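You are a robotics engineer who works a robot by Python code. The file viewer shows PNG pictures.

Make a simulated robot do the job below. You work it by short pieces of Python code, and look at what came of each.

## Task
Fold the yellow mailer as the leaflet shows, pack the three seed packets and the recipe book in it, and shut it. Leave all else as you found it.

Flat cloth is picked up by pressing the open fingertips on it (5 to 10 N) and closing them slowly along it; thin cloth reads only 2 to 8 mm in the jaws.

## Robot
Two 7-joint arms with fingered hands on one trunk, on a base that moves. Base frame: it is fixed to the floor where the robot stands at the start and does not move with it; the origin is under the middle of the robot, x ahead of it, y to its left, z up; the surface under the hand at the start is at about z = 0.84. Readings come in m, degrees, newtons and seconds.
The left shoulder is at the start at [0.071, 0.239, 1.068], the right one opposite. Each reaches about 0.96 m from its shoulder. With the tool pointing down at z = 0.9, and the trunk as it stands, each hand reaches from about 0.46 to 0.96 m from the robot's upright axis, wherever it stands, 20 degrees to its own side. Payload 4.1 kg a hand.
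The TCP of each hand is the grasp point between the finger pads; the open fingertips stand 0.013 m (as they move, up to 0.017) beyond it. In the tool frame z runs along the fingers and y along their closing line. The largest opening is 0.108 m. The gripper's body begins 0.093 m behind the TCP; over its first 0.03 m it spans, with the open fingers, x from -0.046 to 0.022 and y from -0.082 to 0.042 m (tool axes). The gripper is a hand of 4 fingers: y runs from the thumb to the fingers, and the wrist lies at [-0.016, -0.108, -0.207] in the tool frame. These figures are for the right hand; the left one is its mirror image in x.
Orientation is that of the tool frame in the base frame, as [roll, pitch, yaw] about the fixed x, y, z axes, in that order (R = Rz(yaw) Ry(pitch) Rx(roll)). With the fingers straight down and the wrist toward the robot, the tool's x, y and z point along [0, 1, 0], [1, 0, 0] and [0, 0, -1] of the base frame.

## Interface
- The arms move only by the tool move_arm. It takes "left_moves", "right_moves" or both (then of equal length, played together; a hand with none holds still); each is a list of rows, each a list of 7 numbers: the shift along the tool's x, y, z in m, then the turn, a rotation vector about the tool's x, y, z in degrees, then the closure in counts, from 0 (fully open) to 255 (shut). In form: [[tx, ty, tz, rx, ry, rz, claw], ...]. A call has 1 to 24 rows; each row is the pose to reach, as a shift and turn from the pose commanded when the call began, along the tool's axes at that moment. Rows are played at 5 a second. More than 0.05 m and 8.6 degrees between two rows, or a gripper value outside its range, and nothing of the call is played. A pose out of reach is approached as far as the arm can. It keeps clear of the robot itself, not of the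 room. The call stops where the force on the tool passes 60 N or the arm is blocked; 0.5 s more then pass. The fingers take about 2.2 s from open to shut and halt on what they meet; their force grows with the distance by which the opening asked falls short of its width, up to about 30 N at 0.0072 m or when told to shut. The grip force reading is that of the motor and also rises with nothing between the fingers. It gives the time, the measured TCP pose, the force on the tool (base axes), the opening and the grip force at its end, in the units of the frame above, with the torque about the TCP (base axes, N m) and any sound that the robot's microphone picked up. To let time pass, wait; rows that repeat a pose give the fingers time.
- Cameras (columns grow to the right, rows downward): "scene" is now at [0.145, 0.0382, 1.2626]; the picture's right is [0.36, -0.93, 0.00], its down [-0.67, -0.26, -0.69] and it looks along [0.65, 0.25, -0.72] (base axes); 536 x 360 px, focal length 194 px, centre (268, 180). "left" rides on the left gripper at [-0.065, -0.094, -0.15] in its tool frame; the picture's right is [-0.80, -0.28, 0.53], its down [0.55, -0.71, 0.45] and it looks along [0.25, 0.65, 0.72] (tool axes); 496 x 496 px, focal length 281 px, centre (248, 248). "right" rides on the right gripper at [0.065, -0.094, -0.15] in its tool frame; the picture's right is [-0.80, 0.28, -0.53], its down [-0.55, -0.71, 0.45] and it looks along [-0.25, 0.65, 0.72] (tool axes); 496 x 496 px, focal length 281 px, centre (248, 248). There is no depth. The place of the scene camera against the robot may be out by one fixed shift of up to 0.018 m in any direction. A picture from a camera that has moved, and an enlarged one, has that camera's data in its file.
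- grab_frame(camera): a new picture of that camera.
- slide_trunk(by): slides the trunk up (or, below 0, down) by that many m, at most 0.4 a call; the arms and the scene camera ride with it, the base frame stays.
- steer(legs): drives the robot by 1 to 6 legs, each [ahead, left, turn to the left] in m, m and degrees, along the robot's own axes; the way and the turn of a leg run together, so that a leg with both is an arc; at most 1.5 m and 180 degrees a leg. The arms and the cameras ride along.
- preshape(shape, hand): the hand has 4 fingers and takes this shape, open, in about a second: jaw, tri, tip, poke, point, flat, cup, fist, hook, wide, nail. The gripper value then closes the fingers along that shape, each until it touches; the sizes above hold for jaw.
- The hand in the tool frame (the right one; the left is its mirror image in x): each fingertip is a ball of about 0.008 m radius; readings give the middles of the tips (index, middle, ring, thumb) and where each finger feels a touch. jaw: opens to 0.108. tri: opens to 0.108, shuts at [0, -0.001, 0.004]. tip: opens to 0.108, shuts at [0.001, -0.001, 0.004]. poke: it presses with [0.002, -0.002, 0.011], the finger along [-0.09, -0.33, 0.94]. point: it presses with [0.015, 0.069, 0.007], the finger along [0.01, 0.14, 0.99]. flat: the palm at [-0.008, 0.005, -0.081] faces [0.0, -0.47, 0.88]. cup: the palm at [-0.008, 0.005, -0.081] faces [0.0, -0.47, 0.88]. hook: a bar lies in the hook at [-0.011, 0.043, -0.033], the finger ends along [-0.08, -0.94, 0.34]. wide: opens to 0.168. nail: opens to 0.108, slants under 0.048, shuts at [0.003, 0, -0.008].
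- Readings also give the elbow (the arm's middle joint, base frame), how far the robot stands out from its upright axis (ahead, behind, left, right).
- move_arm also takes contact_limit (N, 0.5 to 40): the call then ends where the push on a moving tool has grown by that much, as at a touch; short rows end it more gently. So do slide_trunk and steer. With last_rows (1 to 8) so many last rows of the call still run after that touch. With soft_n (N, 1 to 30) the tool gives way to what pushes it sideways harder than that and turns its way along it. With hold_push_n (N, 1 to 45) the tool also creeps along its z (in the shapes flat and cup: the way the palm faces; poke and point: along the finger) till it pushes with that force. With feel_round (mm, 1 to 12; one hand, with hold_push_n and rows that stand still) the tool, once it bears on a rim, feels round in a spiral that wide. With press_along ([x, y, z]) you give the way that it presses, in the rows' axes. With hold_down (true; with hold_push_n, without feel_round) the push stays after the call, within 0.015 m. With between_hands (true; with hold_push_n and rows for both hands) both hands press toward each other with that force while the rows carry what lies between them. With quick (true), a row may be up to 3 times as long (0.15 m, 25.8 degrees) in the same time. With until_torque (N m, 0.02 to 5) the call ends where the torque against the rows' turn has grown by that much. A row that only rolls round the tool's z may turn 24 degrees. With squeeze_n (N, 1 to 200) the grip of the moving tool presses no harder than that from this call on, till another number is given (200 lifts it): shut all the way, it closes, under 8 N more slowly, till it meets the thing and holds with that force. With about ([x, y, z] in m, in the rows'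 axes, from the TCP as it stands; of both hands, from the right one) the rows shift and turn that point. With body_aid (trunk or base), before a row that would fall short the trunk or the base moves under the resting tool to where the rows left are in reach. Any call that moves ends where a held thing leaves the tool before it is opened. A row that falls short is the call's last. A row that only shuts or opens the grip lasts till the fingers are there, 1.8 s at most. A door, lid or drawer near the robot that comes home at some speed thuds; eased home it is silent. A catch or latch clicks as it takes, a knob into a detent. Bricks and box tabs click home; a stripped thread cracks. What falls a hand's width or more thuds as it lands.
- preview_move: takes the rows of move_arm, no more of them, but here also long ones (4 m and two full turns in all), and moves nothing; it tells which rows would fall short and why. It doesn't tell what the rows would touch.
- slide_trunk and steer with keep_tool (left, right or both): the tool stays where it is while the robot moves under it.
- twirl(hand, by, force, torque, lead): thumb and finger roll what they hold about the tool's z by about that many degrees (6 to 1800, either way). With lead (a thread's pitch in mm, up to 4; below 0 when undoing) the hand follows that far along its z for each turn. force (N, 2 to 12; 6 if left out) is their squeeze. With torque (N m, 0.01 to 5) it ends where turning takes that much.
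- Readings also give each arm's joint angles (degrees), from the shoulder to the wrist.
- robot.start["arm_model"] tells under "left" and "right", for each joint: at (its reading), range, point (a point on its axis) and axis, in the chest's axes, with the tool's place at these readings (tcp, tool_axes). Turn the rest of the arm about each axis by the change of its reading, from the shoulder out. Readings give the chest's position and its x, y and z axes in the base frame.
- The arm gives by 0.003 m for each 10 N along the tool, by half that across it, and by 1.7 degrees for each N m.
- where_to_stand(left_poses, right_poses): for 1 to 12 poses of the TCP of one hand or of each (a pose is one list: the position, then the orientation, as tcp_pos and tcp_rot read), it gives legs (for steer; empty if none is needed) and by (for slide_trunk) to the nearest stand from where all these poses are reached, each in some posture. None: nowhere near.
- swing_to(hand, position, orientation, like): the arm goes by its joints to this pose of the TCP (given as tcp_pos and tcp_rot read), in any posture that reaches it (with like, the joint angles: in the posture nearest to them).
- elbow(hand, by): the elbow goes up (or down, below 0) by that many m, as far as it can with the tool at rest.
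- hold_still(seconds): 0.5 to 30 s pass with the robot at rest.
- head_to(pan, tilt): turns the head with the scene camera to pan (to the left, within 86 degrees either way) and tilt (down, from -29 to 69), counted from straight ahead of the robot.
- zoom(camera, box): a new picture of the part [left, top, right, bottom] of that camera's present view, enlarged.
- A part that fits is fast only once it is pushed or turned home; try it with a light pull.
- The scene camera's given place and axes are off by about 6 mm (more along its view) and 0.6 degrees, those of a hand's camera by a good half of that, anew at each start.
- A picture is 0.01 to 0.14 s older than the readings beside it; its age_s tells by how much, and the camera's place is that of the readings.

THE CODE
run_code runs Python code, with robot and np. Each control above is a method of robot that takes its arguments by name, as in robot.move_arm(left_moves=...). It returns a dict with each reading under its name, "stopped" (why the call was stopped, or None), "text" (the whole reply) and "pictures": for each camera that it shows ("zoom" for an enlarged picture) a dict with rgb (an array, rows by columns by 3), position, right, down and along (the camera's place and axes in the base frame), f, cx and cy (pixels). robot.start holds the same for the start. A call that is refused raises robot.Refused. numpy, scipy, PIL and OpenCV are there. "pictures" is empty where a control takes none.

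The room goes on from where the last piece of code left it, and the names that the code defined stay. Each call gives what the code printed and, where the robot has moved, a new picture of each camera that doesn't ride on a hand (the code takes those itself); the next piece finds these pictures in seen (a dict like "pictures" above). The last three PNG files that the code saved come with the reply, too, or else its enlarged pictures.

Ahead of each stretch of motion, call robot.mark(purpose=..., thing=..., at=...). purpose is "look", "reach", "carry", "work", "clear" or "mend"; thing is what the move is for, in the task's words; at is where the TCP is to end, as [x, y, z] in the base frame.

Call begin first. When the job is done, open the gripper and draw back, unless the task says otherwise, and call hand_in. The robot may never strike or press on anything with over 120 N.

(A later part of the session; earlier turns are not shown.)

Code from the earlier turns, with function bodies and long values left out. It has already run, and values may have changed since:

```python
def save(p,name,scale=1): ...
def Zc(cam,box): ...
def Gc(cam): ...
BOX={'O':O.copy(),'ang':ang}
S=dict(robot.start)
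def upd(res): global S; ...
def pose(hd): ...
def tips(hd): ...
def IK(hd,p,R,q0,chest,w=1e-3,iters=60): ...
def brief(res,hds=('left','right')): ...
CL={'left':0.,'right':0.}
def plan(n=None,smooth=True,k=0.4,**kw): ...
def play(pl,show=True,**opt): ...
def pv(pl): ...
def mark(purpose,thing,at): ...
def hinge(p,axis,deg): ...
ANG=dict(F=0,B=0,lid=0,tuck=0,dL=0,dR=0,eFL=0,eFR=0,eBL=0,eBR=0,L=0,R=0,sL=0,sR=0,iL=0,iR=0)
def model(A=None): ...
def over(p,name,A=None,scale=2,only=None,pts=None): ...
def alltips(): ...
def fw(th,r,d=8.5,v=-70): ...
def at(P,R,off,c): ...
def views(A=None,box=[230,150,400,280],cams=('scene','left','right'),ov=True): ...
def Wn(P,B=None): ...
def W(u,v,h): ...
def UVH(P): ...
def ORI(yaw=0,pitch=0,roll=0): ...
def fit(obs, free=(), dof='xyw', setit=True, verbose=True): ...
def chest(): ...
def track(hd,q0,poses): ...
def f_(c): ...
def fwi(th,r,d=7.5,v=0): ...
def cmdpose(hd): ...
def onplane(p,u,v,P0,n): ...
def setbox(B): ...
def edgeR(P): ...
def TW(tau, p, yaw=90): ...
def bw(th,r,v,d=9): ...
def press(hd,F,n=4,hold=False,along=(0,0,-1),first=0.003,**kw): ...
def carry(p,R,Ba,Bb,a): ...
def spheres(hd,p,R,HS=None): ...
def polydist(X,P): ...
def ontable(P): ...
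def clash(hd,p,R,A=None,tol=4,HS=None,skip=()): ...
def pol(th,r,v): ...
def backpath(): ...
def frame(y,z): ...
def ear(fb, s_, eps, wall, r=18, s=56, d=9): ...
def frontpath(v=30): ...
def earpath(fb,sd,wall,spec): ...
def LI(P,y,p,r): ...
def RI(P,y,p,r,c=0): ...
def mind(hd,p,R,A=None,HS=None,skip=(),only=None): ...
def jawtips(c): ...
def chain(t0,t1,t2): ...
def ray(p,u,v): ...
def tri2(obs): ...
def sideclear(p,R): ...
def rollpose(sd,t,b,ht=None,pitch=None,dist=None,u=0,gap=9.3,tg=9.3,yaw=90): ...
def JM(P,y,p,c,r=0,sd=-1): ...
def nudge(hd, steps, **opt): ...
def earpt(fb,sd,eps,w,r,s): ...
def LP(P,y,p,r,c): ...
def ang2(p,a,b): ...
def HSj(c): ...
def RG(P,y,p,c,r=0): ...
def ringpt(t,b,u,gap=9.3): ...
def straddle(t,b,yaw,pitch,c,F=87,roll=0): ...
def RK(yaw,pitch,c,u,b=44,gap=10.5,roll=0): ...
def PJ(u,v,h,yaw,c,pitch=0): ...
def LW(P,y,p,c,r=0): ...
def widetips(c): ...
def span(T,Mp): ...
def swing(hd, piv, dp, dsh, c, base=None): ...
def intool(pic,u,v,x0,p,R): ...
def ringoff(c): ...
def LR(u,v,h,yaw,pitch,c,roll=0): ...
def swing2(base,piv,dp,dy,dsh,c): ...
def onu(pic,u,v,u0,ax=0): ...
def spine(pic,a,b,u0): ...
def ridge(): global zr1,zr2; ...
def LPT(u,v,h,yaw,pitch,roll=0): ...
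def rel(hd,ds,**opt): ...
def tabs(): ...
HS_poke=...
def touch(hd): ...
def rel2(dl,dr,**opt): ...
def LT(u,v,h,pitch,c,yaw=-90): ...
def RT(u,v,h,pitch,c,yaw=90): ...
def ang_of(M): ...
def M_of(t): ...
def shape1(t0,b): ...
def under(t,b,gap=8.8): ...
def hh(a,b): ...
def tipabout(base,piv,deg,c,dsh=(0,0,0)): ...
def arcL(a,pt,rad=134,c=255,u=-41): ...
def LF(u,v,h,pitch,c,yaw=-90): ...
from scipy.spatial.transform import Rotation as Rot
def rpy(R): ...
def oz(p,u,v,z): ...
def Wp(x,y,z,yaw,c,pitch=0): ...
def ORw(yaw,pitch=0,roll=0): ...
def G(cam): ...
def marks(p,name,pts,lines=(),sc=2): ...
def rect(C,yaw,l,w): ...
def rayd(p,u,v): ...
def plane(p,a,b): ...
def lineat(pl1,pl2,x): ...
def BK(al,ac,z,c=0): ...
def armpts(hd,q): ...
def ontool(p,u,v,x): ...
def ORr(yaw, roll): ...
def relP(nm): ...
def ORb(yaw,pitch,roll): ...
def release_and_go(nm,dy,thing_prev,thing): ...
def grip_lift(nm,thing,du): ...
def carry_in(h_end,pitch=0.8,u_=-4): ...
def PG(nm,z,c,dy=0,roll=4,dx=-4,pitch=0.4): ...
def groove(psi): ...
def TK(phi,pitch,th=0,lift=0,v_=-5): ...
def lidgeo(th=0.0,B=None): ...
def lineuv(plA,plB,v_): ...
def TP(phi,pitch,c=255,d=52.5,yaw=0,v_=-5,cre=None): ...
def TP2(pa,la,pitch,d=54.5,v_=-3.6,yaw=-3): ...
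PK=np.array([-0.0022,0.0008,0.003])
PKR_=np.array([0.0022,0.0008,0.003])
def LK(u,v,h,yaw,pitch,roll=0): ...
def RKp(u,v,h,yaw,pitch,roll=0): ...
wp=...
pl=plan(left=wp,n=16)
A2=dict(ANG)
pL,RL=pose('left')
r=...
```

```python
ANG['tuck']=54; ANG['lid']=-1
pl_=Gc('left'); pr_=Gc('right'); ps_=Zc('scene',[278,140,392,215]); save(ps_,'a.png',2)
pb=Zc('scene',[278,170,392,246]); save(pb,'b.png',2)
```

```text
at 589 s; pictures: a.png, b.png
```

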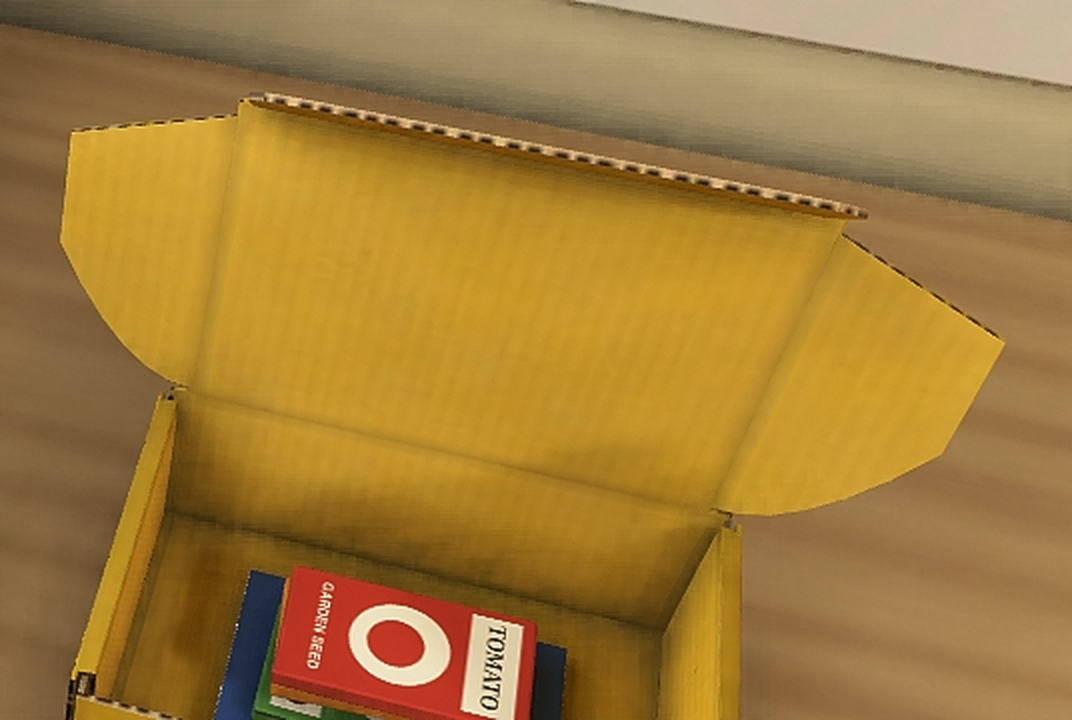

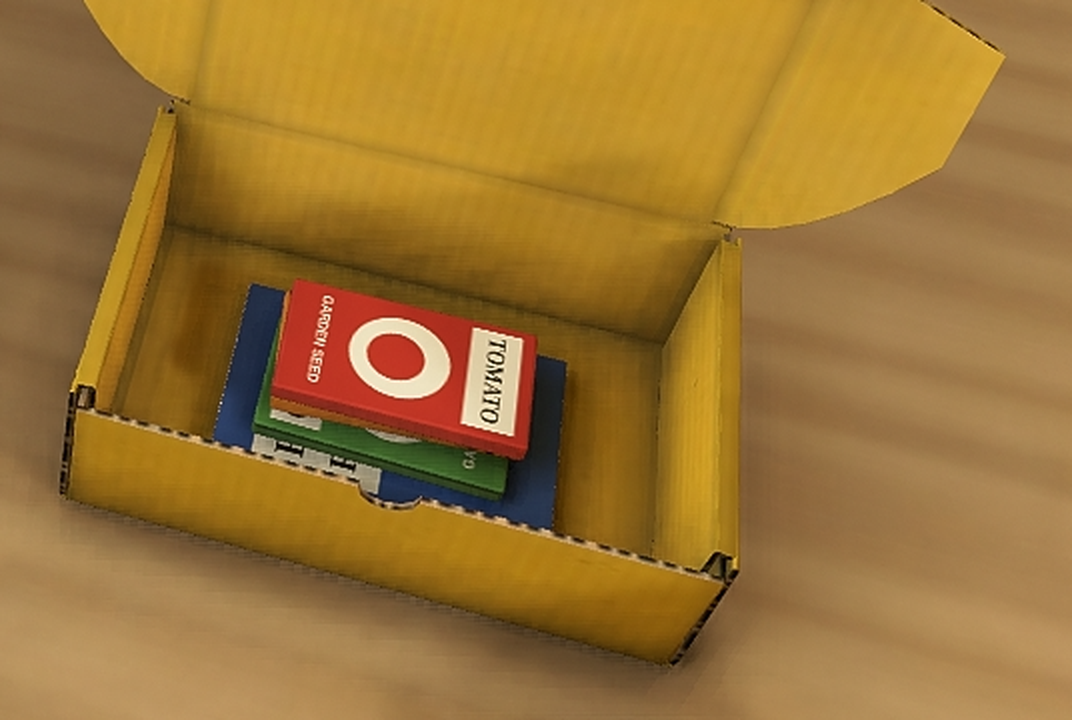

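```python
obs=[(pb,66,496,'base',3),(pb,672,664,'base',0),(pb,77,407,'F',5),(pb,724,578,'F',1),(pb,360,482,'F',4),(pb,422,501,'F',2),(pb,172,104,'B',2),(pb,728,230,'B',1),(ps_,72,132,'dL',5),(ps_,1005,342,'dR',5),(ps_,60,242,'dL',4),(ps_,942,454,'dR',4)]
o=fit(obs,['F','B','lid','dR'],dof='xyw',setit=True); print(ANG)
for nm,a_,b_ in (('dL5',(ps_,72,132),(pl_,597,571)),('dL4',(ps_,60,242),(pl_,660,681)),('dL6',(ps_,238,117),(pl_,680,473)),('dL0',(ps_,188,387),(pl_,897,756)),('dR5',(ps_,1005,342),(pr_,393,571)),('dR4',(ps_,942,454),(pr_,336,669)),('dR6',(ps_,842,235),(pr_,317,484)),('dR0',(ps_,717,511),(pr_,133,740))):
    print(nm,np.round(UVH(tri2([a_,b_])),1))
for nm,u_,v_ in (('Lroll in back',176,112),('Lroll out back',161,110),('Lroll in front',93,385),('Lroll out front',76,384),('Rroll in back',724,240),('Rroll out back',741,243),('Rroll in front',716,553),('Rroll out front',738,570)):
    print(nm,np.round(UVH(oz(pb,u_,v_,0.8415+0.075)),1))
Mm=model(ANG); print(np.round(Mm['dL'],1).tolist()); print(np.round(Mm['dR'],1).tolist())
```

```text
O [0.6243 0.2596 0.8415] rpy [0.0, 0.0, 2.8] {'F': np.float64(85.7), 'B': np.float64(87.4), 'lid': np.float64(-1.2), 'dR': np.float64(15.5)} res [2. 3. 2. 4. 4. 4. 5. 3. 7. 5. 6. 3.]
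{'F': np.float64(85.65458558180146), 'B': np.float64(87.42021498269214), 'lid': np.float64(-1.2476772108345477), 'tuck': 54, 'dL': 0, 'dR': np.float64(15.453421839910321), 'eFL': 90, 'eFR': 90, 'eBL': 90, 'eBR': 90, 'L': 90, 'R': 90, 'sL': 78, 'sR': 78, 'iL': 102, 'iR': 102}
dL5 [ 90.2 171.5 194.8]
dL4 [ 87.2 172.1 139.4]
dL6 [ 89.6 109.5 218.7]
dL0 [ 82.4 108.6  76.4]
dR5 [  79.  -171.4  192. ]
dR4 [  74.1 -171.7  137.8]
dR6 [  90.9 -109.4  215.7]
dR0 [  81.3 -110.3   73.1]
Lroll in back [ 75.1 112.1  75. ]
Lroll out back [ 74.3 118.5  75. ]
Lroll in front [-73.8 113.3  75. ]
Lroll out front [-75.3 119.5  75. ]
Rroll in back [  72.8 -113.6   75. ]
Rroll out back [  73.2 -120.2   75. ]
Rroll in front [ -76.5 -111.5   75. ]
Rroll out front [ -81.1 -118.8   75. ]
[[81.6, 109.0, 77.9], [81.9, 125.0, 81.9], [82.7, 142.0, 93.9], [84.1, 159.0, 114.8], [85.8, 173.0, 141.3], [89.5, 173.0, 196.7], [91.2, 109.0, 221.6]]
[[81.6, -109.0, 77.9], [77.6, -124.4, 82.2], [73.9, -140.8, 94.5], [70.8, -157.2, 115.7], [68.8, -170.7, 142.4], [72.5, -170.7, 197.8], [91.2, -109.0, 221.6]]
at 589 s; pictures: none, as the robot has not moved
```

```python
mark('mend','left hand (thumb caught under the index)',pose('left')[0])
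r=robot.preshape(shape='jaw',hand='left'); upd(r); CL['left']=0; brief(r,('left',))
HG=np.array([82.0,72.5]); LA0=-3.8
def lidpt(r_,s_,n_,side,la=LA0):
    a_=np.radians(la); rr=np.array([-np.sin(a_),np.cos(a_)]); nn=np.array([-np.cos(a_),-np.sin(a_)])
    P=HG+r_*rr+n_*nn; return np.array([P[0],side*s_,P[1]])
IXL=np.array([-0.0088,0.009,0.004])
def tippose(hd,P,al,pitch):
    if hd=='left': return at(W(*P),ORI(-al,pitch),IXL,248)
    return at(W(*P),ORI(al,pitch),PKR_,0)
def DT(phi,al,Lh=21.0,gap=0.0,d=None):
    # tip centre (s,n) in the lid's frame
    e=np.array([np.cos(np.radians(phi)),np.sin(np.radians(phi))]); no=np.array([e[1],-e[0]])
    if d is None:
        fh=np.array([-np.sin(np.radians(al)),-np.cos(np.radians(al))]); m=np.array([-fh[1],fh[0]])
        T=63*e+(8.6+gap)*m+Lh*fh
    else: T=d*e+(9.0+gap)*no
    return 109+T[0],T[1]
def DP(hd,phi,al,pitch=73,r_=95,la=LA0,ds=0,**k):
    s_,n_=DT(phi,al,**k); side=1 if hd=='left' else -1
    P=lidpt(r_,s_,n_,side,la); P[1]+=ds
    return tippose(hd,P,al,pitch)
for hd,phi in (('left',0),('right',11)):
    for gap in (12,0): print(hd,gap,np.round(lidpt(95,*DT(phi,18,gap=gap),1 if hd=='left' else -1),1))
print(np.round(lidpt(95,*DT(72,18),1),1),np.round(lidpt(95,*DT(72,18,d=42),1),1),np.round(lidpt(95,*DT(103,30,d=42),1),1))
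ch=np.array(S['chest position'])
for hd in ('left','right'):
    q=np.array(S[hd+'_joint angles'],float)
    for w in (DP(hd,0,18,gap=12),DP(hd,72,18),DP(hd,103,30,d=42),DP(hd,103,32,d=42,la=25,pitch=62),DP(hd,103,34,d=42,la=55,pitch=48)):
        o=IK(hd,w[0],w[1],q,ch); q=o[0]; Pq,Aq=armpts(hd,q)
        print(hd,np.round(UVH(w[0])),np.round(q),np.round(o[1],4),'elbow',np.round(UVH(Pq[3])),'wrist',np.round(UVH(Pq[5])),'A',np.round(Aq[5],2),'cam',np.round(UVH(w[0]+w[1]@np.array([-0.065 if hd=='left' else 0.065,-0.094,-0.15]))))
```

```text
t 589.6 stopped: None
left uvh [ 10.4 218.4 182.9] rpy [108.1, 0.0, 73.0] F [-0.5, 0.0, 0.2] T [-0.03, -0.02, -0.02] w 0.104 g 0.1 q [29, 59, -68, 102, -85, -58, 142]
   tips [[30.3, 205.3, 236.4], [35.8, 219.6, 236.9], [37.4, 239.8, 233.5], [-2.1, 230.4, 126.2]]
  > stops so far: 1
left 12 [114.6 185.1 165.5]
left 0 [110.9 173.7 165.8]
right 12 [ 102.6 -183.9  166.3]
right 0 [  98.9 -172.5  166.6]
[ 51.1 130.2 169.8] [ 51.2 130.5 169.8] [ 45.4 108.3 170.1]
left [111. 195. 158.] [ 37.  48. -69.  80. -88. -54. 151.] 0.0002 elbow [-295.  512.  252.] wrist [-102.  280.  114.] A [ 0.39  0.8  -0.46] cam [-71. 186. 112.]
left [ 48. 141. 162.] [ 33.  44. -68.  91. -84. -58. 136.] 0.0 elbow [-316.  502.  222.] wrist [-166.  225.  118.] A [ 0.42  0.63 -0.65] cam [-135.  132.  116.]
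left [ 44. 119. 163.] [ 38.  48. -72.  88. -93. -52. 152.] 0.0001 elbow [-295.  511.  251.] wrist [-147.  246.  118.] A [ 0.55  0.71 -0.45] cam [-136.  148.  117.]
left [  1. 120. 134.] [ 35.  52. -74.  98. -85. -45. 142.] 0.0002 elbow [-317.  536.  257.] wrist [-188.  256.  135.] A [ 0.47  0.64 -0.61] cam [-183.  158.  122.]
left [-23. 121.  88.] [ 34.  53. -76. 102. -70. -37. 130.] 0.0002 elbow [-323.  545.  262.] wrist [-201.  259.  144.] A [ 0.28  0.58 -0.76] cam [-204.  164.  118.]
right [ 112. -188.  166.] [ 16.  -0.  10.  76. -54.  31.  57.] 0.0001 elbow [-425. -195.   93.] wrist [-103. -277.  122.] A [-0.07 -0.61  0.79] cam [ -70. -179.  120.]
right [  49. -133.  170.] [  6.  -6.   4.  89. -60.  27.  59.] 0.0 elbow [-489. -159.   76.] wrist [-166. -221.  126.] A [-0.09 -0.59  0.8 ] cam [-134. -124.  124.]
right [  44. -112.  170.] [  8.   2.  -0.  86. -57.  33.  66.] 0.0001 elbow [-476. -206.   78.] wrist [-149. -243.  126.] A [-0.04 -0.51  0.86] cam [-137. -141.  124.]
right [   2. -112.  141.] [  3.  13.  -9.  94. -66.  24.  82.] 0.0001 elbow [-516. -275.   80.] wrist [-190. -251.  142.] A [-0.05 -0.2   0.98] cam [-183. -150.  129.]
right [ -22. -112.   93.] [  5.  31. -23.  97. -78.  13. 108.] 0.0002 elbow [-508. -380.  121.] wrist [-202. -253.  150.] A [-0.12  0.3   0.95] cam [-202. -155.  124.]
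at 590 s; pictures: scene
```

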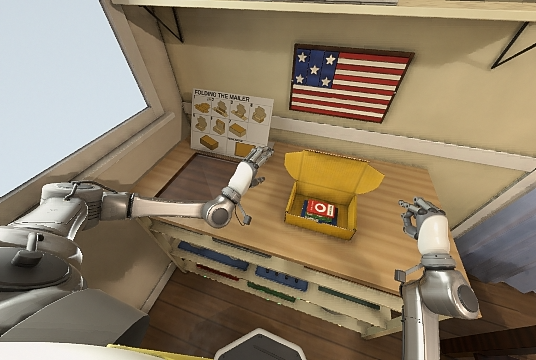

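```python
wl=DP('left',0,18,gap=7); wr=DP('right',11,18,gap=7)
pl=plan(left=[(W(60,212,170),ORI(-19,73),130),wl],right=[RKp(45,-205,176,18,72),wr],n=11)
print([round(mind('left',p_,R_,ANG,HSj(c_))[0]) for p_,R_,c_ in pl['left']],[round(mind('right',p_,R_,ANG,HS_poke)[0]) for p_,R_,c_ in pl['right']])
mark('reach','dust flaps of the mailer',wl[0])
r=play(pl)
views(ANG,[255,120,415,265],cams=('scene','left','right'),ov=False)
```

```text
[67, 59, 49, 39, 30, 22, 16, 12, 12, 8, 6] [90, 80, 69, 57, 45, 34, 25, 18, 13, 8, 9]
t 592.6 stopped: None
left uvh [109.4 190.  158. ] rpy [107.2, 0.4, 74.5] F [0.0, -0.1, 0.4] T [-0.02, 0.03, -0.02] w 0.0024 g 0.0 q [37, 48, -68, 82, -87, -54, 149]
   tips [[114.1, 179.8, 165.0], [119.2, 197.6, 164.5], [120.5, 215.3, 166.5], [109.4, 188.7, 148.2]]
right uvh [  97.7 -181.1  166.5] rpy [106.9, 0.0, 110.8] F [-0.4, -0.3, 0.0] T [0.01, 0.0, 0.0] w 0.0001 g 0.1 q [14, 0, 7, 80, -53, 29, 57]
   tips [[100.3, -178.1, 166.6], [52.4, -206.6, 177.4], [48.9, -224.9, 175.7], [54.9, -188.2, 176.8]]
  > left joints allow a turn about the tool's z of: [310.0, -180.0]
  > right joints allow a turn about the tool's z of: [20.0, -240.0]
  > stops so far: 1
at 593 s; pictures: scene, a.png, b.png, c.png
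```

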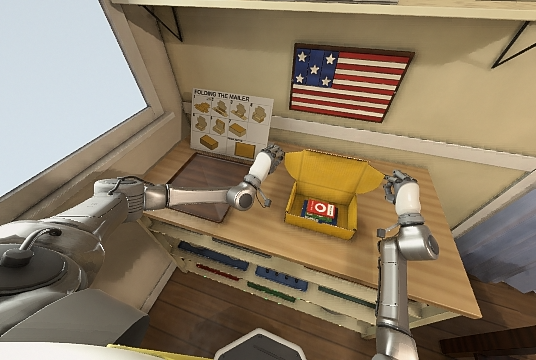

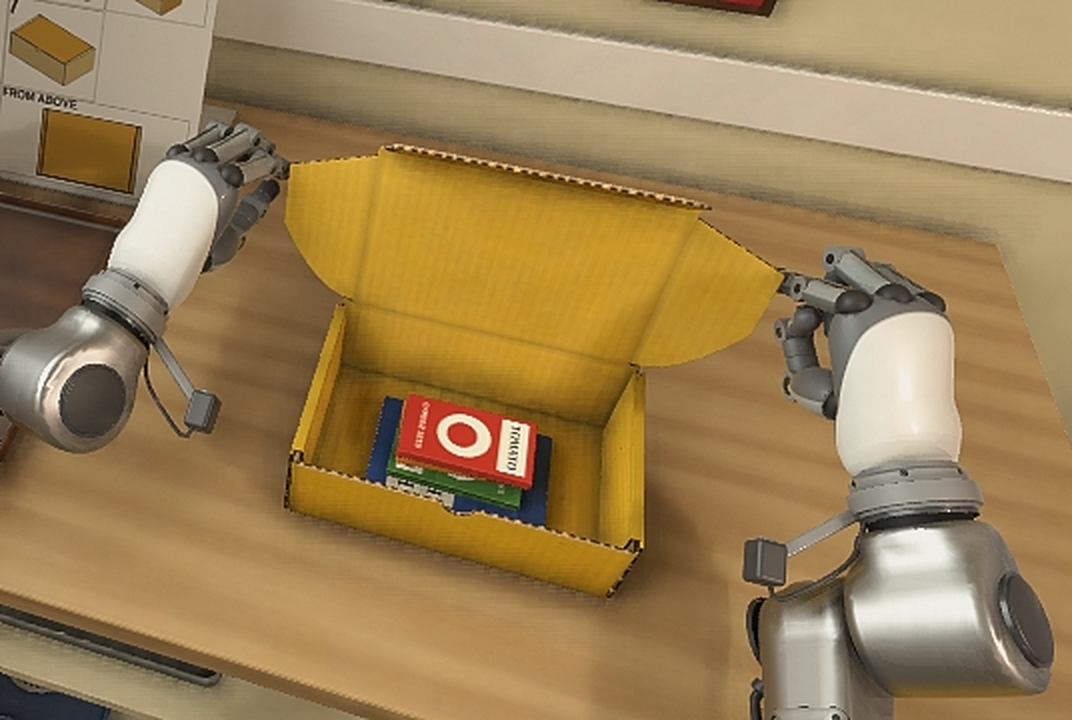

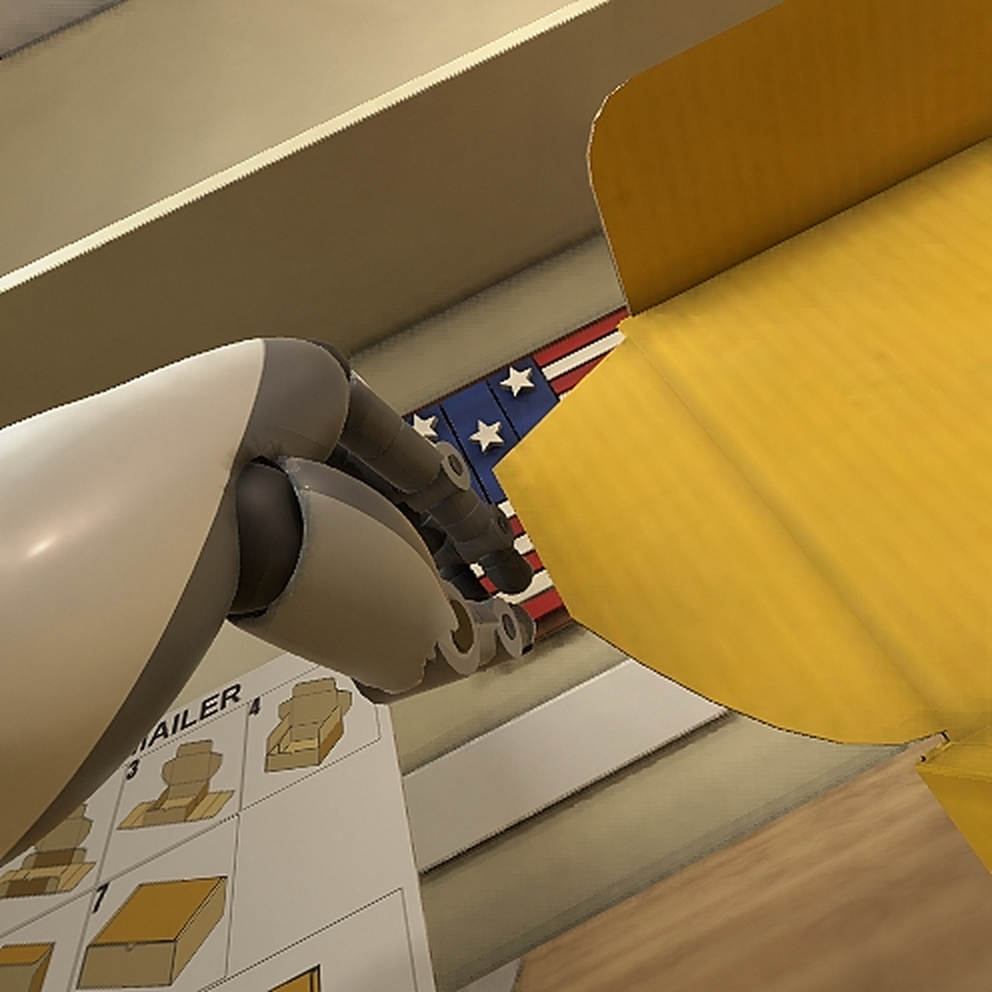

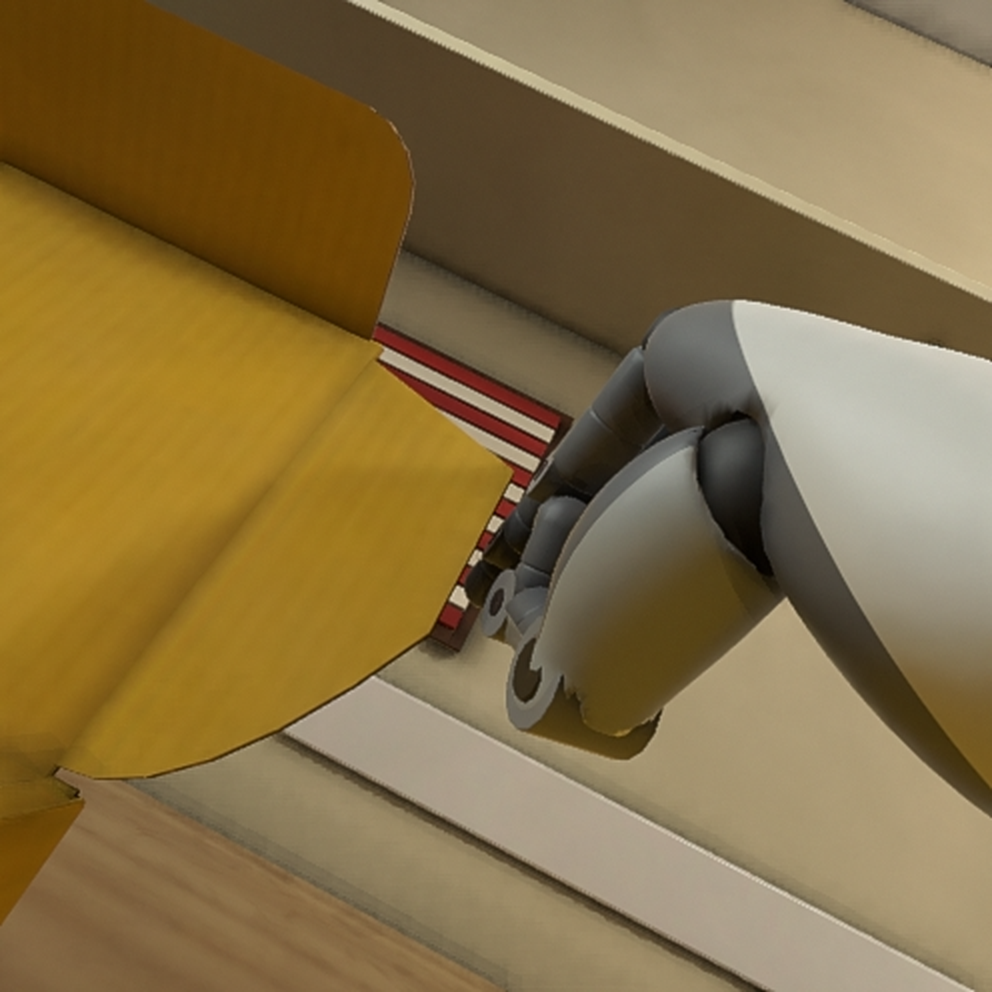

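```python
RR=93.5
WL=[DP('left',3,18,r_=RR,gap=-0.5,Lh=22),DP('left',12,18,r_=RR,gap=-1.5),DP('left',28,18,r_=RR,gap=-1),DP('left',50,18,r_=RR),DP('left',72,19,r_=RR,d=42),DP('left',88,25,r_=RR,d=42),DP('left',104,30,r_=RR,d=42)]
WR=[DP('right',15,18,r_=RR,gap=-0.5),DP('right',28,18,r_=RR,gap=-1),DP('right',43,18,r_=RR,gap=-1),DP('right',58,18,r_=RR),DP('right',74,19,r_=RR,d=42),DP('right',89,25,r_=RR,d=42),DP('right',104,30,r_=RR,d=42)]
# equal timing for both hands: interpolate by waypoint index
from scipy.interpolate import PchipInterpolator
from scipy.spatial.transform import Slerp
def byindex(hd,ws,ts):
    p0,R0=cmdpose(hd)[:2]
    P=np.array([p0]+[w[0] for w in ws]); Rs=Rot.from_matrix([R0]+[w[1] for w in ws]); C=np.array([CL[hd]]+[w[2] for w in ws],float)
    x=np.arange(len(P)); f_=PchipInterpolator(x,P); sl=Slerp(x,Rs)
    return [(f_(t_),sl([t_]).as_matrix()[0],float(np.interp(t_,x,C))) for t_ in ts]
ts=np.linspace(0,7,19)[1:]
pl={'left':byindex('left',WL,ts),'right':byindex('right',WR,ts)}
pv(pl)
mark('work','dust flaps of the mailer (fold them in)',WL[-1][0])
r=play(pl,contact_limit=15)
print(touch('left'),touch('right'))
A2=dict(ANG); A2['dL']=104; A2['dR']=104
views(A2,[270,120,405,255],cams=('scene','left','right'),ov=True)
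```

```text
rows 18
every row is in reach
left fingertips at the last pose, as now bent (base frame): [[0.666, 0.37, 1.011], [0.674, 0.387, 1.011], [0.678, 0.405, 1.012], [0.663, 0.38, 0.993]]
right fingertips at the last pose, as now bent (base frame): [[0.676, 0.154, 1.01], [0.638, 0.115, 1.021], [0.639, 0.096, 1.02], [0.635, 0.133, 1.02]]
t 597.9 stopped: None
left uvh [ 43.8 118.5 162. ] rpy [107.2, -0.3, 63.5] F [-0.2, 0.9, -0.8] T [-0.04, -0.04, -0.04] w 0.0025 g 0.1 q [38, 48, -72, 89, -92, -53, 149]
   tips [[45.5, 108.2, 169.5], [54.9, 124.0, 168.6], [59.5, 141.1, 170.9], [43.7, 117.3, 152.2]]
right uvh [  43.3 -111.   169.4] rpy [107.2, 0.0, 122.5] F [-0.2, 0.4, 0.1] T [-0.01, -0.06, 0.0] w 0.0001 g 0.1 q [8, 6, -7, 88, -48, 28, 60]
   tips [[44.0, -107.2, 166.9], [4.1, -145.0, 180.5], [4.4, -163.7, 178.9], [2.1, -127.2, 179.0]]
  > left_touch: [[-0.0175, 0.0237, -0.0215], -, -, -]
  > left joints allow a turn about the tool's z of: [300.0, -180.0]
  > right joints allow a turn about the tool's z of: [50.0, -230.0]
  > stops so far: 1
[[23.3, 109.7, 190.9], None, None, None] [[49.5, -104.8, 165.1], None, None, None]
at 598 s; pictures: scene, a.png, b.png, c.png
```

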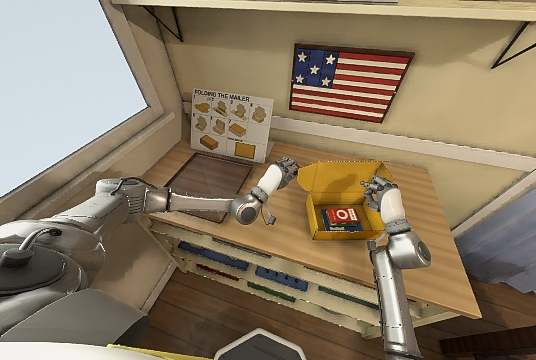

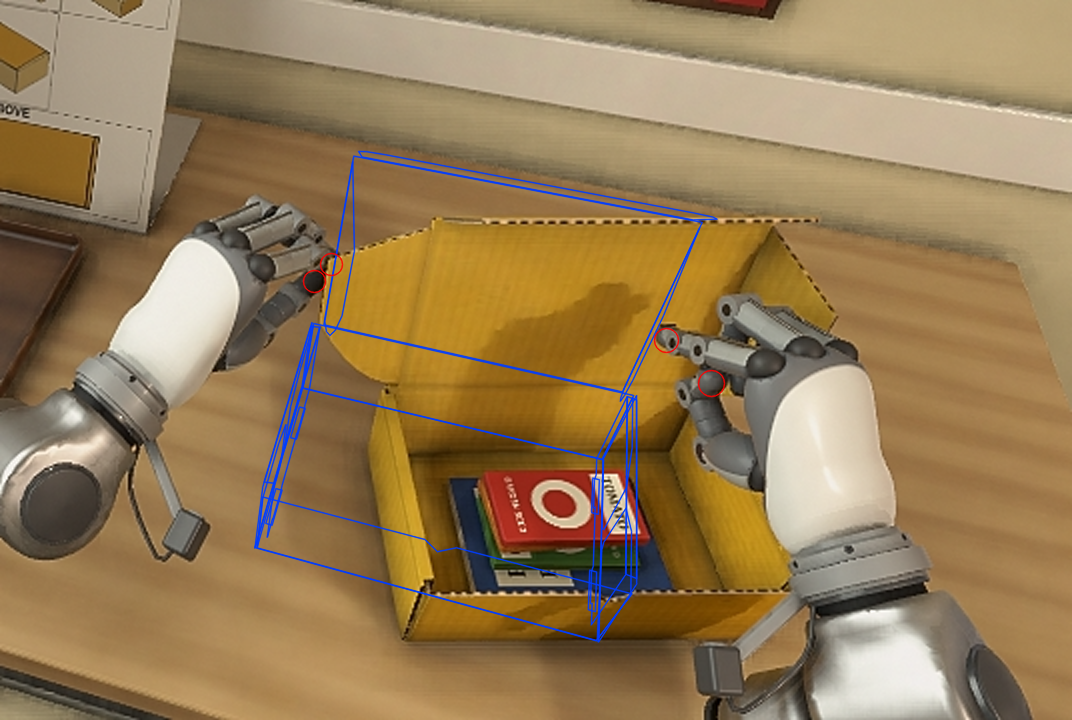

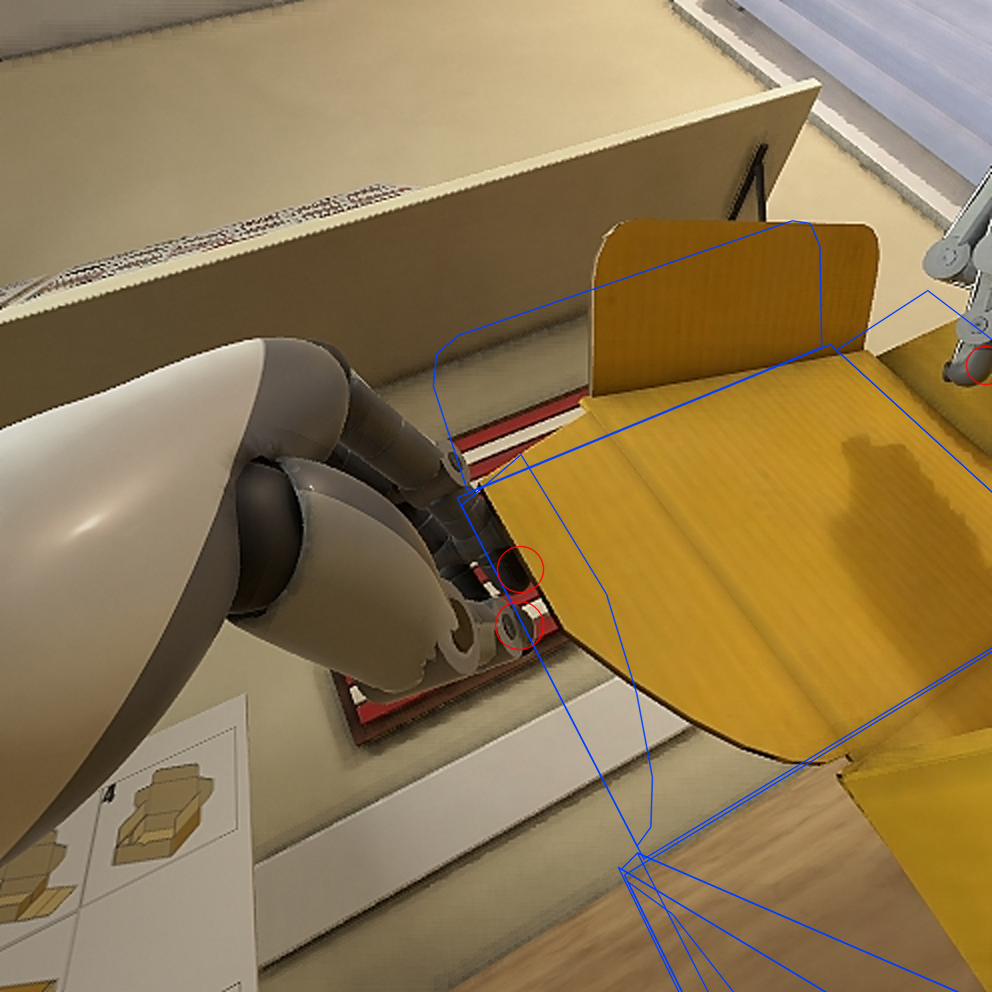

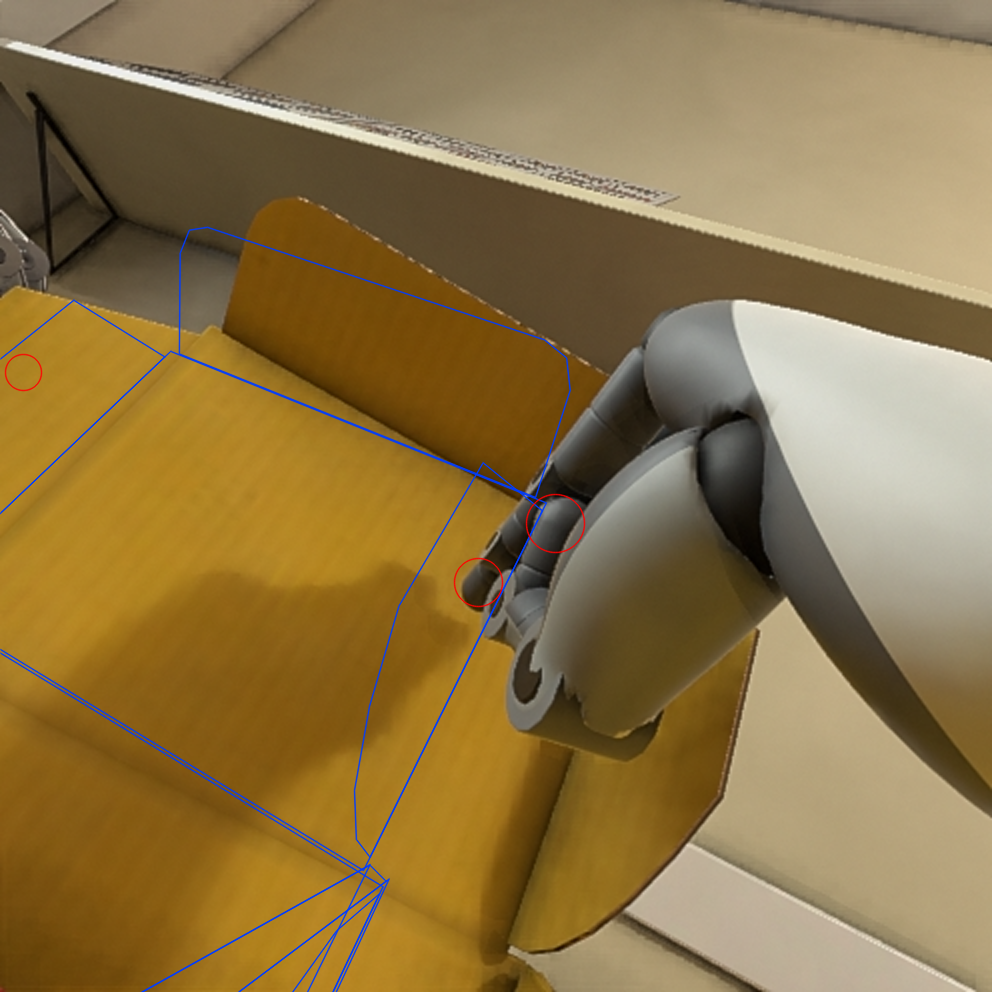

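```python
ps_=Zc('scene',[285,145,405,250]); save(ps_,'a.png',2)
pl_=Gc('left'); pr_=Gc('right')
```

```text
at 598 s; pictures: a.png
```

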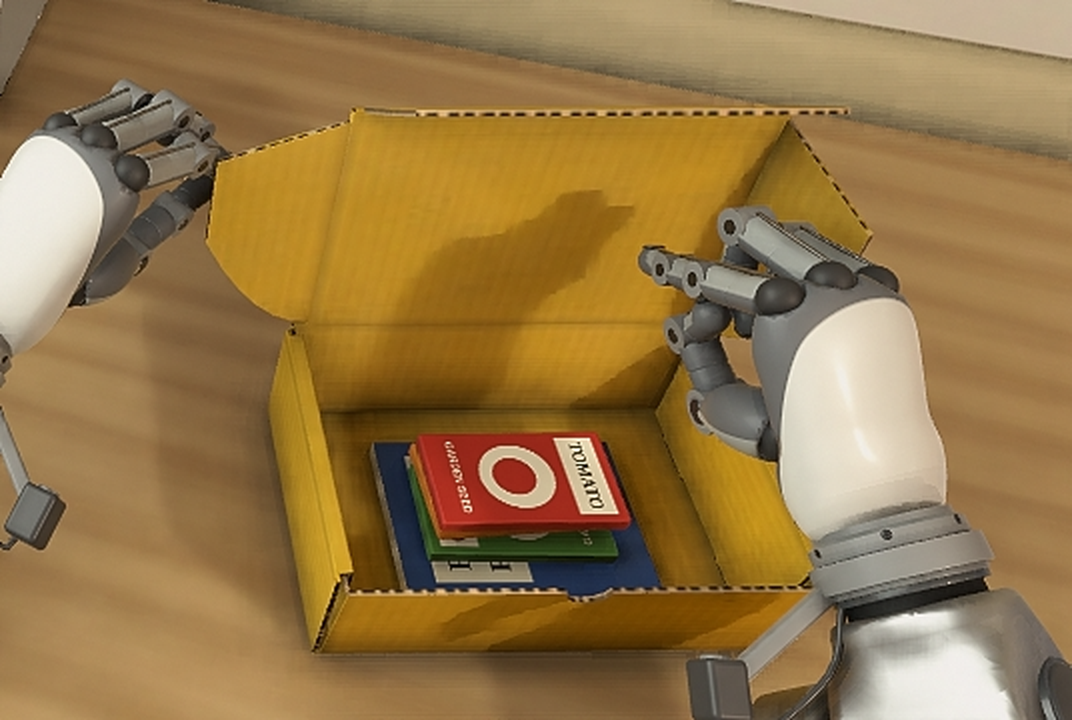

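```python
BOX['O']=np.array([0.615,0.175,0.8415]); BOX['ang']=np.radians(20); BOX['R']=Rot.from_euler('z',20,degrees=True).as_matrix()
ANG['dR']=48
obs=[(ps_,315,652,'base',3),(ps_,345,591,'F',5),(ps_,567,592,'F',4),(ps_,612,591,'F',2),(ps_,292,324,'B',2),(ps_,218,161,'dL',5),(ps_,205,239,'dL',4),(ps_,872,238,'dR',5),(ps_,353,110,'lid',2),(ps_,789,121,'dR',6),
     (pl_,484,487,'dL',5),(pl_,563,631,'dL',4),(pr_,759,631,'dR',5),(pr_,723,796,'dR',4),(pr_,510,948,'dR',0),(pl_,848,753,'dL',0)]
o=fit(obs,['lid','dR','dL'],dof='xyw',setit=True); print(ANG)
over(ps_,'a.png',ANG); over(pl_,'b.png',ANG); over(pr_,'c.png',ANG)
print('red',np.round([UVH(oz(ps_,u_,v_,0.8415+0.038)) for u_,v_ in ((418,434),(597,432),(630,517),(441,522))],1))
print('L tips',np.round([UVH(t_) for t_ in tips('left')],1),'R',np.round(UVH(tips('right')[0]),1))
for nm,a_,b_ in (('dL5',(ps_,218,161),(pl_,484,487)),('dL4',(ps_,205,239),(pl_,563,631)),('dR5',(ps_,872,238),(pr_,759,631))): print(nm,np.round(UVH(tri2([a_,b_])),1))
```

```text
O [0.6231 0.1783 0.8415] rpy [0.0, 0.0, 21.0] {'lid': np.float64(0.8), 'dR': np.float64(67.0), 'dL': np.float64(-2.3)} res [ 2.  0.  3.  4.  3.  7.  5. 13.  2. 11. 10.  2.  5.  5. 25.  9.]
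{'F': np.float64(85.65458558180146), 'B': np.float64(87.42021498269214), 'lid': np.float64(0.7745132132102537), 'tuck': 54, 'dL': np.float64(-2.280193332610634), 'dR': np.float64(67.0398085669647), 'eFL': 90, 'eFR': 90, 'eBL': 90, 'eBR': 90, 'L': 90, 'R': 90, 'sL': 78, 'sR': 78, 'iL': 102, 'iR': 102}
red [[ 31.   47.8  38. ]
 [ 31.4 -52.5  38. ]
 [-23.3 -52.4  38. ]
 [-25.3  48.5  38. ]]
L tips [[107.4 164.  169.5]
 [121.2 176.1 168.6]
 [131.  191.  170.9]
 [108.5 173.3 152.2]] R [ 38.5 -40.1 166.9]
dL5 [ 88.  172.  193.2]
dL4 [ 84.6 173.  140.7]
dR5 [  27.4 -131.6  196.6]
at 598 s; pictures: a.png, b.png, c.png
```

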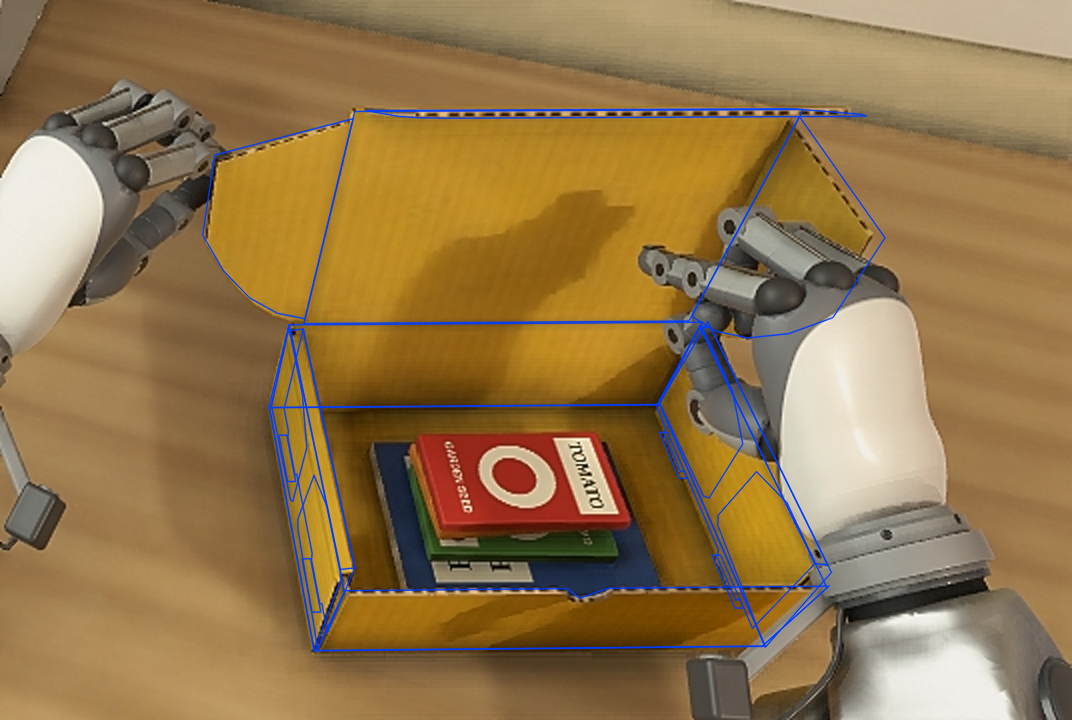

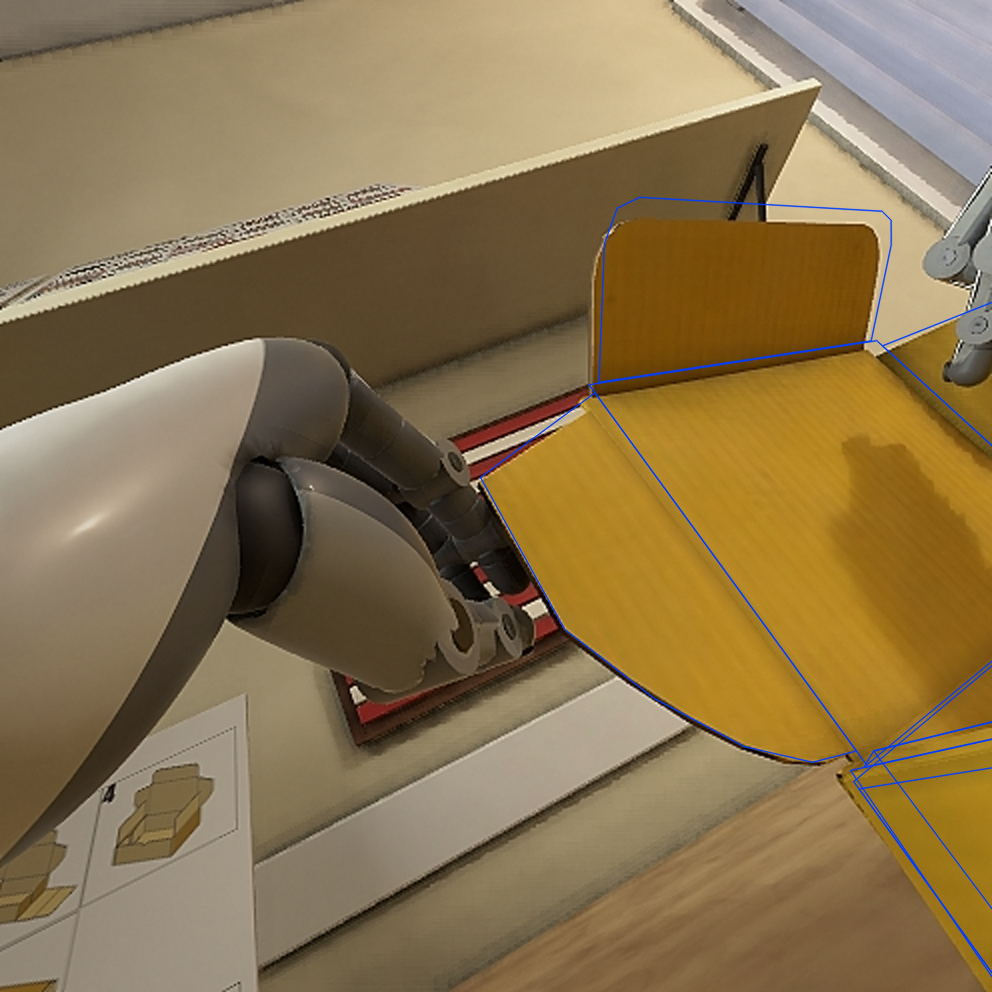

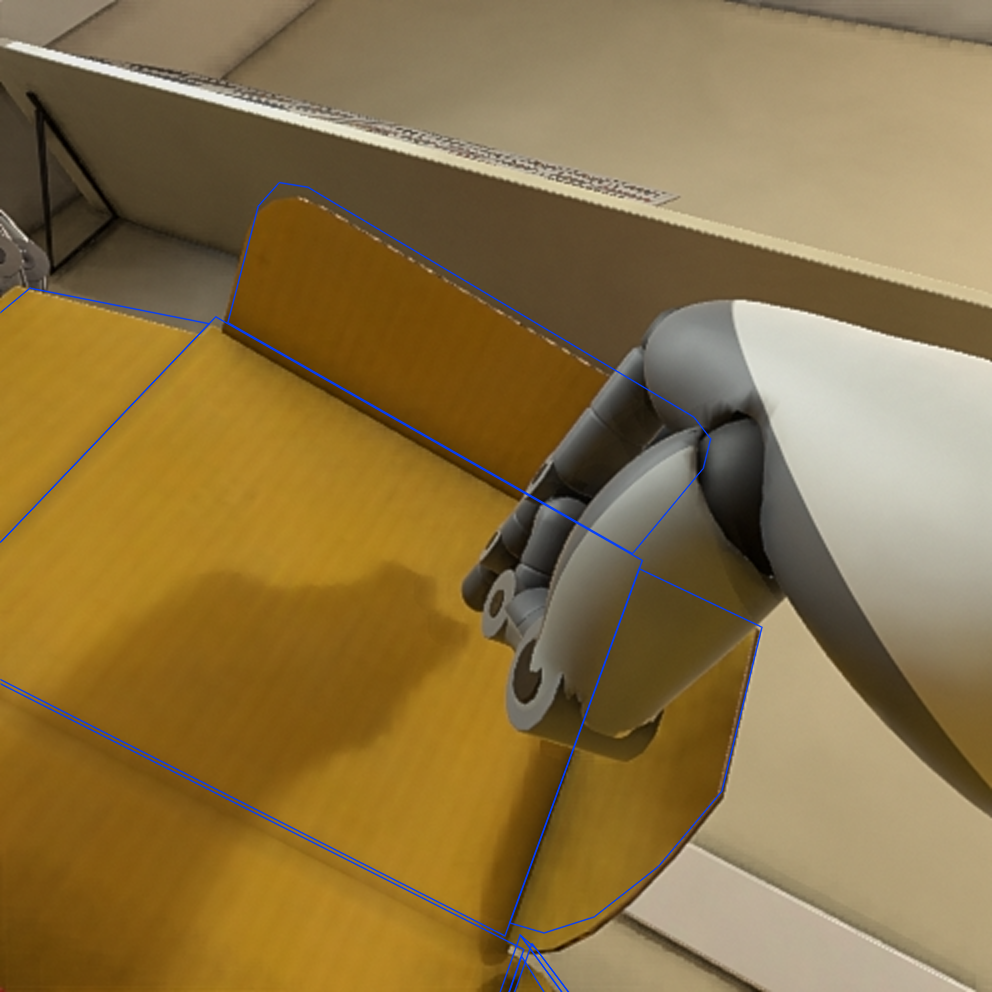

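```python
ANG['dR']=68; ANG['dL']=0; ANG['lid']=0
for yw,pt in ((20,20),(35,20),(35,15),(50,20),(60,18)):
    w=RKp(4,-2,45.5,yw,pt); print(yw,pt,mind('right',w[0],w[1],ANG,HS_poke,skip=('ixtip',)))
wp=[RKp(20,-25,135,20,50),RKp(6,-5,85,32,26),RKp(4,-2,53,35,19)]
pl=plan(left=None,right=wp,n=12) if False else plan(right=wp,n=12)
print([(round(mind('right',p_,R_,ANG,HS_poke)[0]),mind('right',p_,R_,ANG,HS_poke)[1]) for p_,R_,c_ in pl['right']])
pv(pl)
q=IK('right',wp[-1][0],wp[-1][1],np.array(S['right_joint angles'],float),np.array(S['chest position']))[0]; Pq,Aq=armpts('right',q); print(np.round(q),np.round([UVH(x) for x in Pq[3:]]),np.round(Aq[5],2))
print(rpy(pose('left')[1]), np.degrees(BOX['ang']))
```

```text
20 20 (np.float64(21.19794775145207), 'thMCP/F')
35 20 (np.float64(28.291486634256806), 'thbase/F')
35 15 (np.float64(34.284634691998015), 'thMCP/F')
50 20 (np.float64(37.257257429647495), 'rgPIP/lid')
60 18 (np.float64(28.62422817603006), 'flange/dR')
[(42, 'ixtip/lid'), (45, 'ixtip/lid'), (49, 'ixtip/lid'), (53, 'ixtip/lid'), (57, 'ixtip/lid'), (60, 'ixtip/lid'), (58, 'thMCP/F'), (55, 'thMCP/F'), (51, 'thMCP/F'), (46, 'thMCP/F'), (39, 'thMCP/F'), (34, 'thMCP/F')]
rows 12
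every row is in reach
right fingertips at the last pose, as now bent (base frame): [[0.627, 0.177, 0.893], [0.627, 0.152, 0.943], [0.637, 0.137, 0.95], [0.615, 0.163, 0.936]]
[ 52.  54. -79.  87. -62.  10. 129.] [[-402. -265.  332.]
 [-308. -254.  275.]
 [-128. -117.  214.]
 [ -91.  -91.  184.]] [-0.28  0.71  0.64]
[107.2, -0.3, 63.5] 21.0
at 598 s; pictures: scene
```

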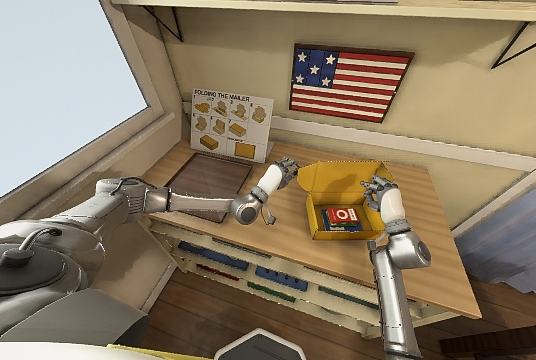

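```python
wp=[RKp(18,-25,135,18,50),RKp(1,-5,85,28,27),RKp(-2,-2,50,30,20)]
mark('mend','yellow mailer (hold it down for the left dust flap)',RKp(-2,-2,45,30,20)[0])
r=play(plan(right=wp,n=12))
if not r['stopped']:
    r=robot.move_arm(right_moves=[[0,0,0,0,0,0,0]]*6,hold_push_n=14,hold_down=True); upd(r); brief(r)
print(touch('right'))
ps_=Zc('scene',[285,145,405,250]); over(ps_,'a.png',ANG)
```

```text
t 601.5 stopped: None
right uvh [-0.5 -5.9 51.4] rpy [159.9, -0.1, 141.2] F [-0.6, -0.3, 0.0] T [0.0, 0.0, -0.02] w 0.0001 g 0.1 q [55, 56, -90, 94, -39, -4, 112]
   tips [[-1.5, -3.2, 48.6], [-14.4, -25.8, 98.6], [-11.9, -43.4, 104.7], [-19.2, -10.1, 91.7]]
  > left_touch: [[-0.0189, 0.0233, -0.0229], -, -, -]
  > right joints allow a turn about the tool's z of: [150.0, -300.0]
  > stops so far: 1
t 603.2 stopped: None
left uvh [109.4 174.  160.8] rpy [107.2, -0.3, 63.6] F [1.2, 0.5, -0.4] T [-0.03, 0.0, 0.0] w 0.0015 g 0.1 q [38, 48, -72, 89, -92, -53, 149]
   tips [[107.4, 161.7, 167.7], [121.6, 175.8, 167.4], [131.3, 190.6, 169.7], [108.9, 172.9, 151.0]]
right uvh [ 0.2 -5.5 48.1] rpy [159.3, -0.1, 141.2] F [-1.2, -0.1, 13.9] T [0.16, 0.03, 0.02] w 0.0001 g 0.1 q [54, 56, -89, 93, -39, -3, 111]
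   tips [[-1.4, -2.8, 45.2], [-14.1, -25.7, 95.1], [-11.7, -43.3, 101.1], [-18.8, -10.5, 88.3]]
  > left_mean force: [0.24, 0.36, 0.0]
  > left_touch: [[-0.0191, 0.0226, -0.0233], -, -, -]
  > right_mean force: [-1.62, -0.48, 11.82]
  > right_still pressing with: 14
  > right_touch: [[0.0053, 0.0033, 0.0106], -, -, -]
  > right joints allow a turn about the tool's z of: [150.0, -300.0]
  > stops so far: 1
[[3.4, 2.5, 39.4], None, None, None]
at 603 s; pictures: scene, a.png
```

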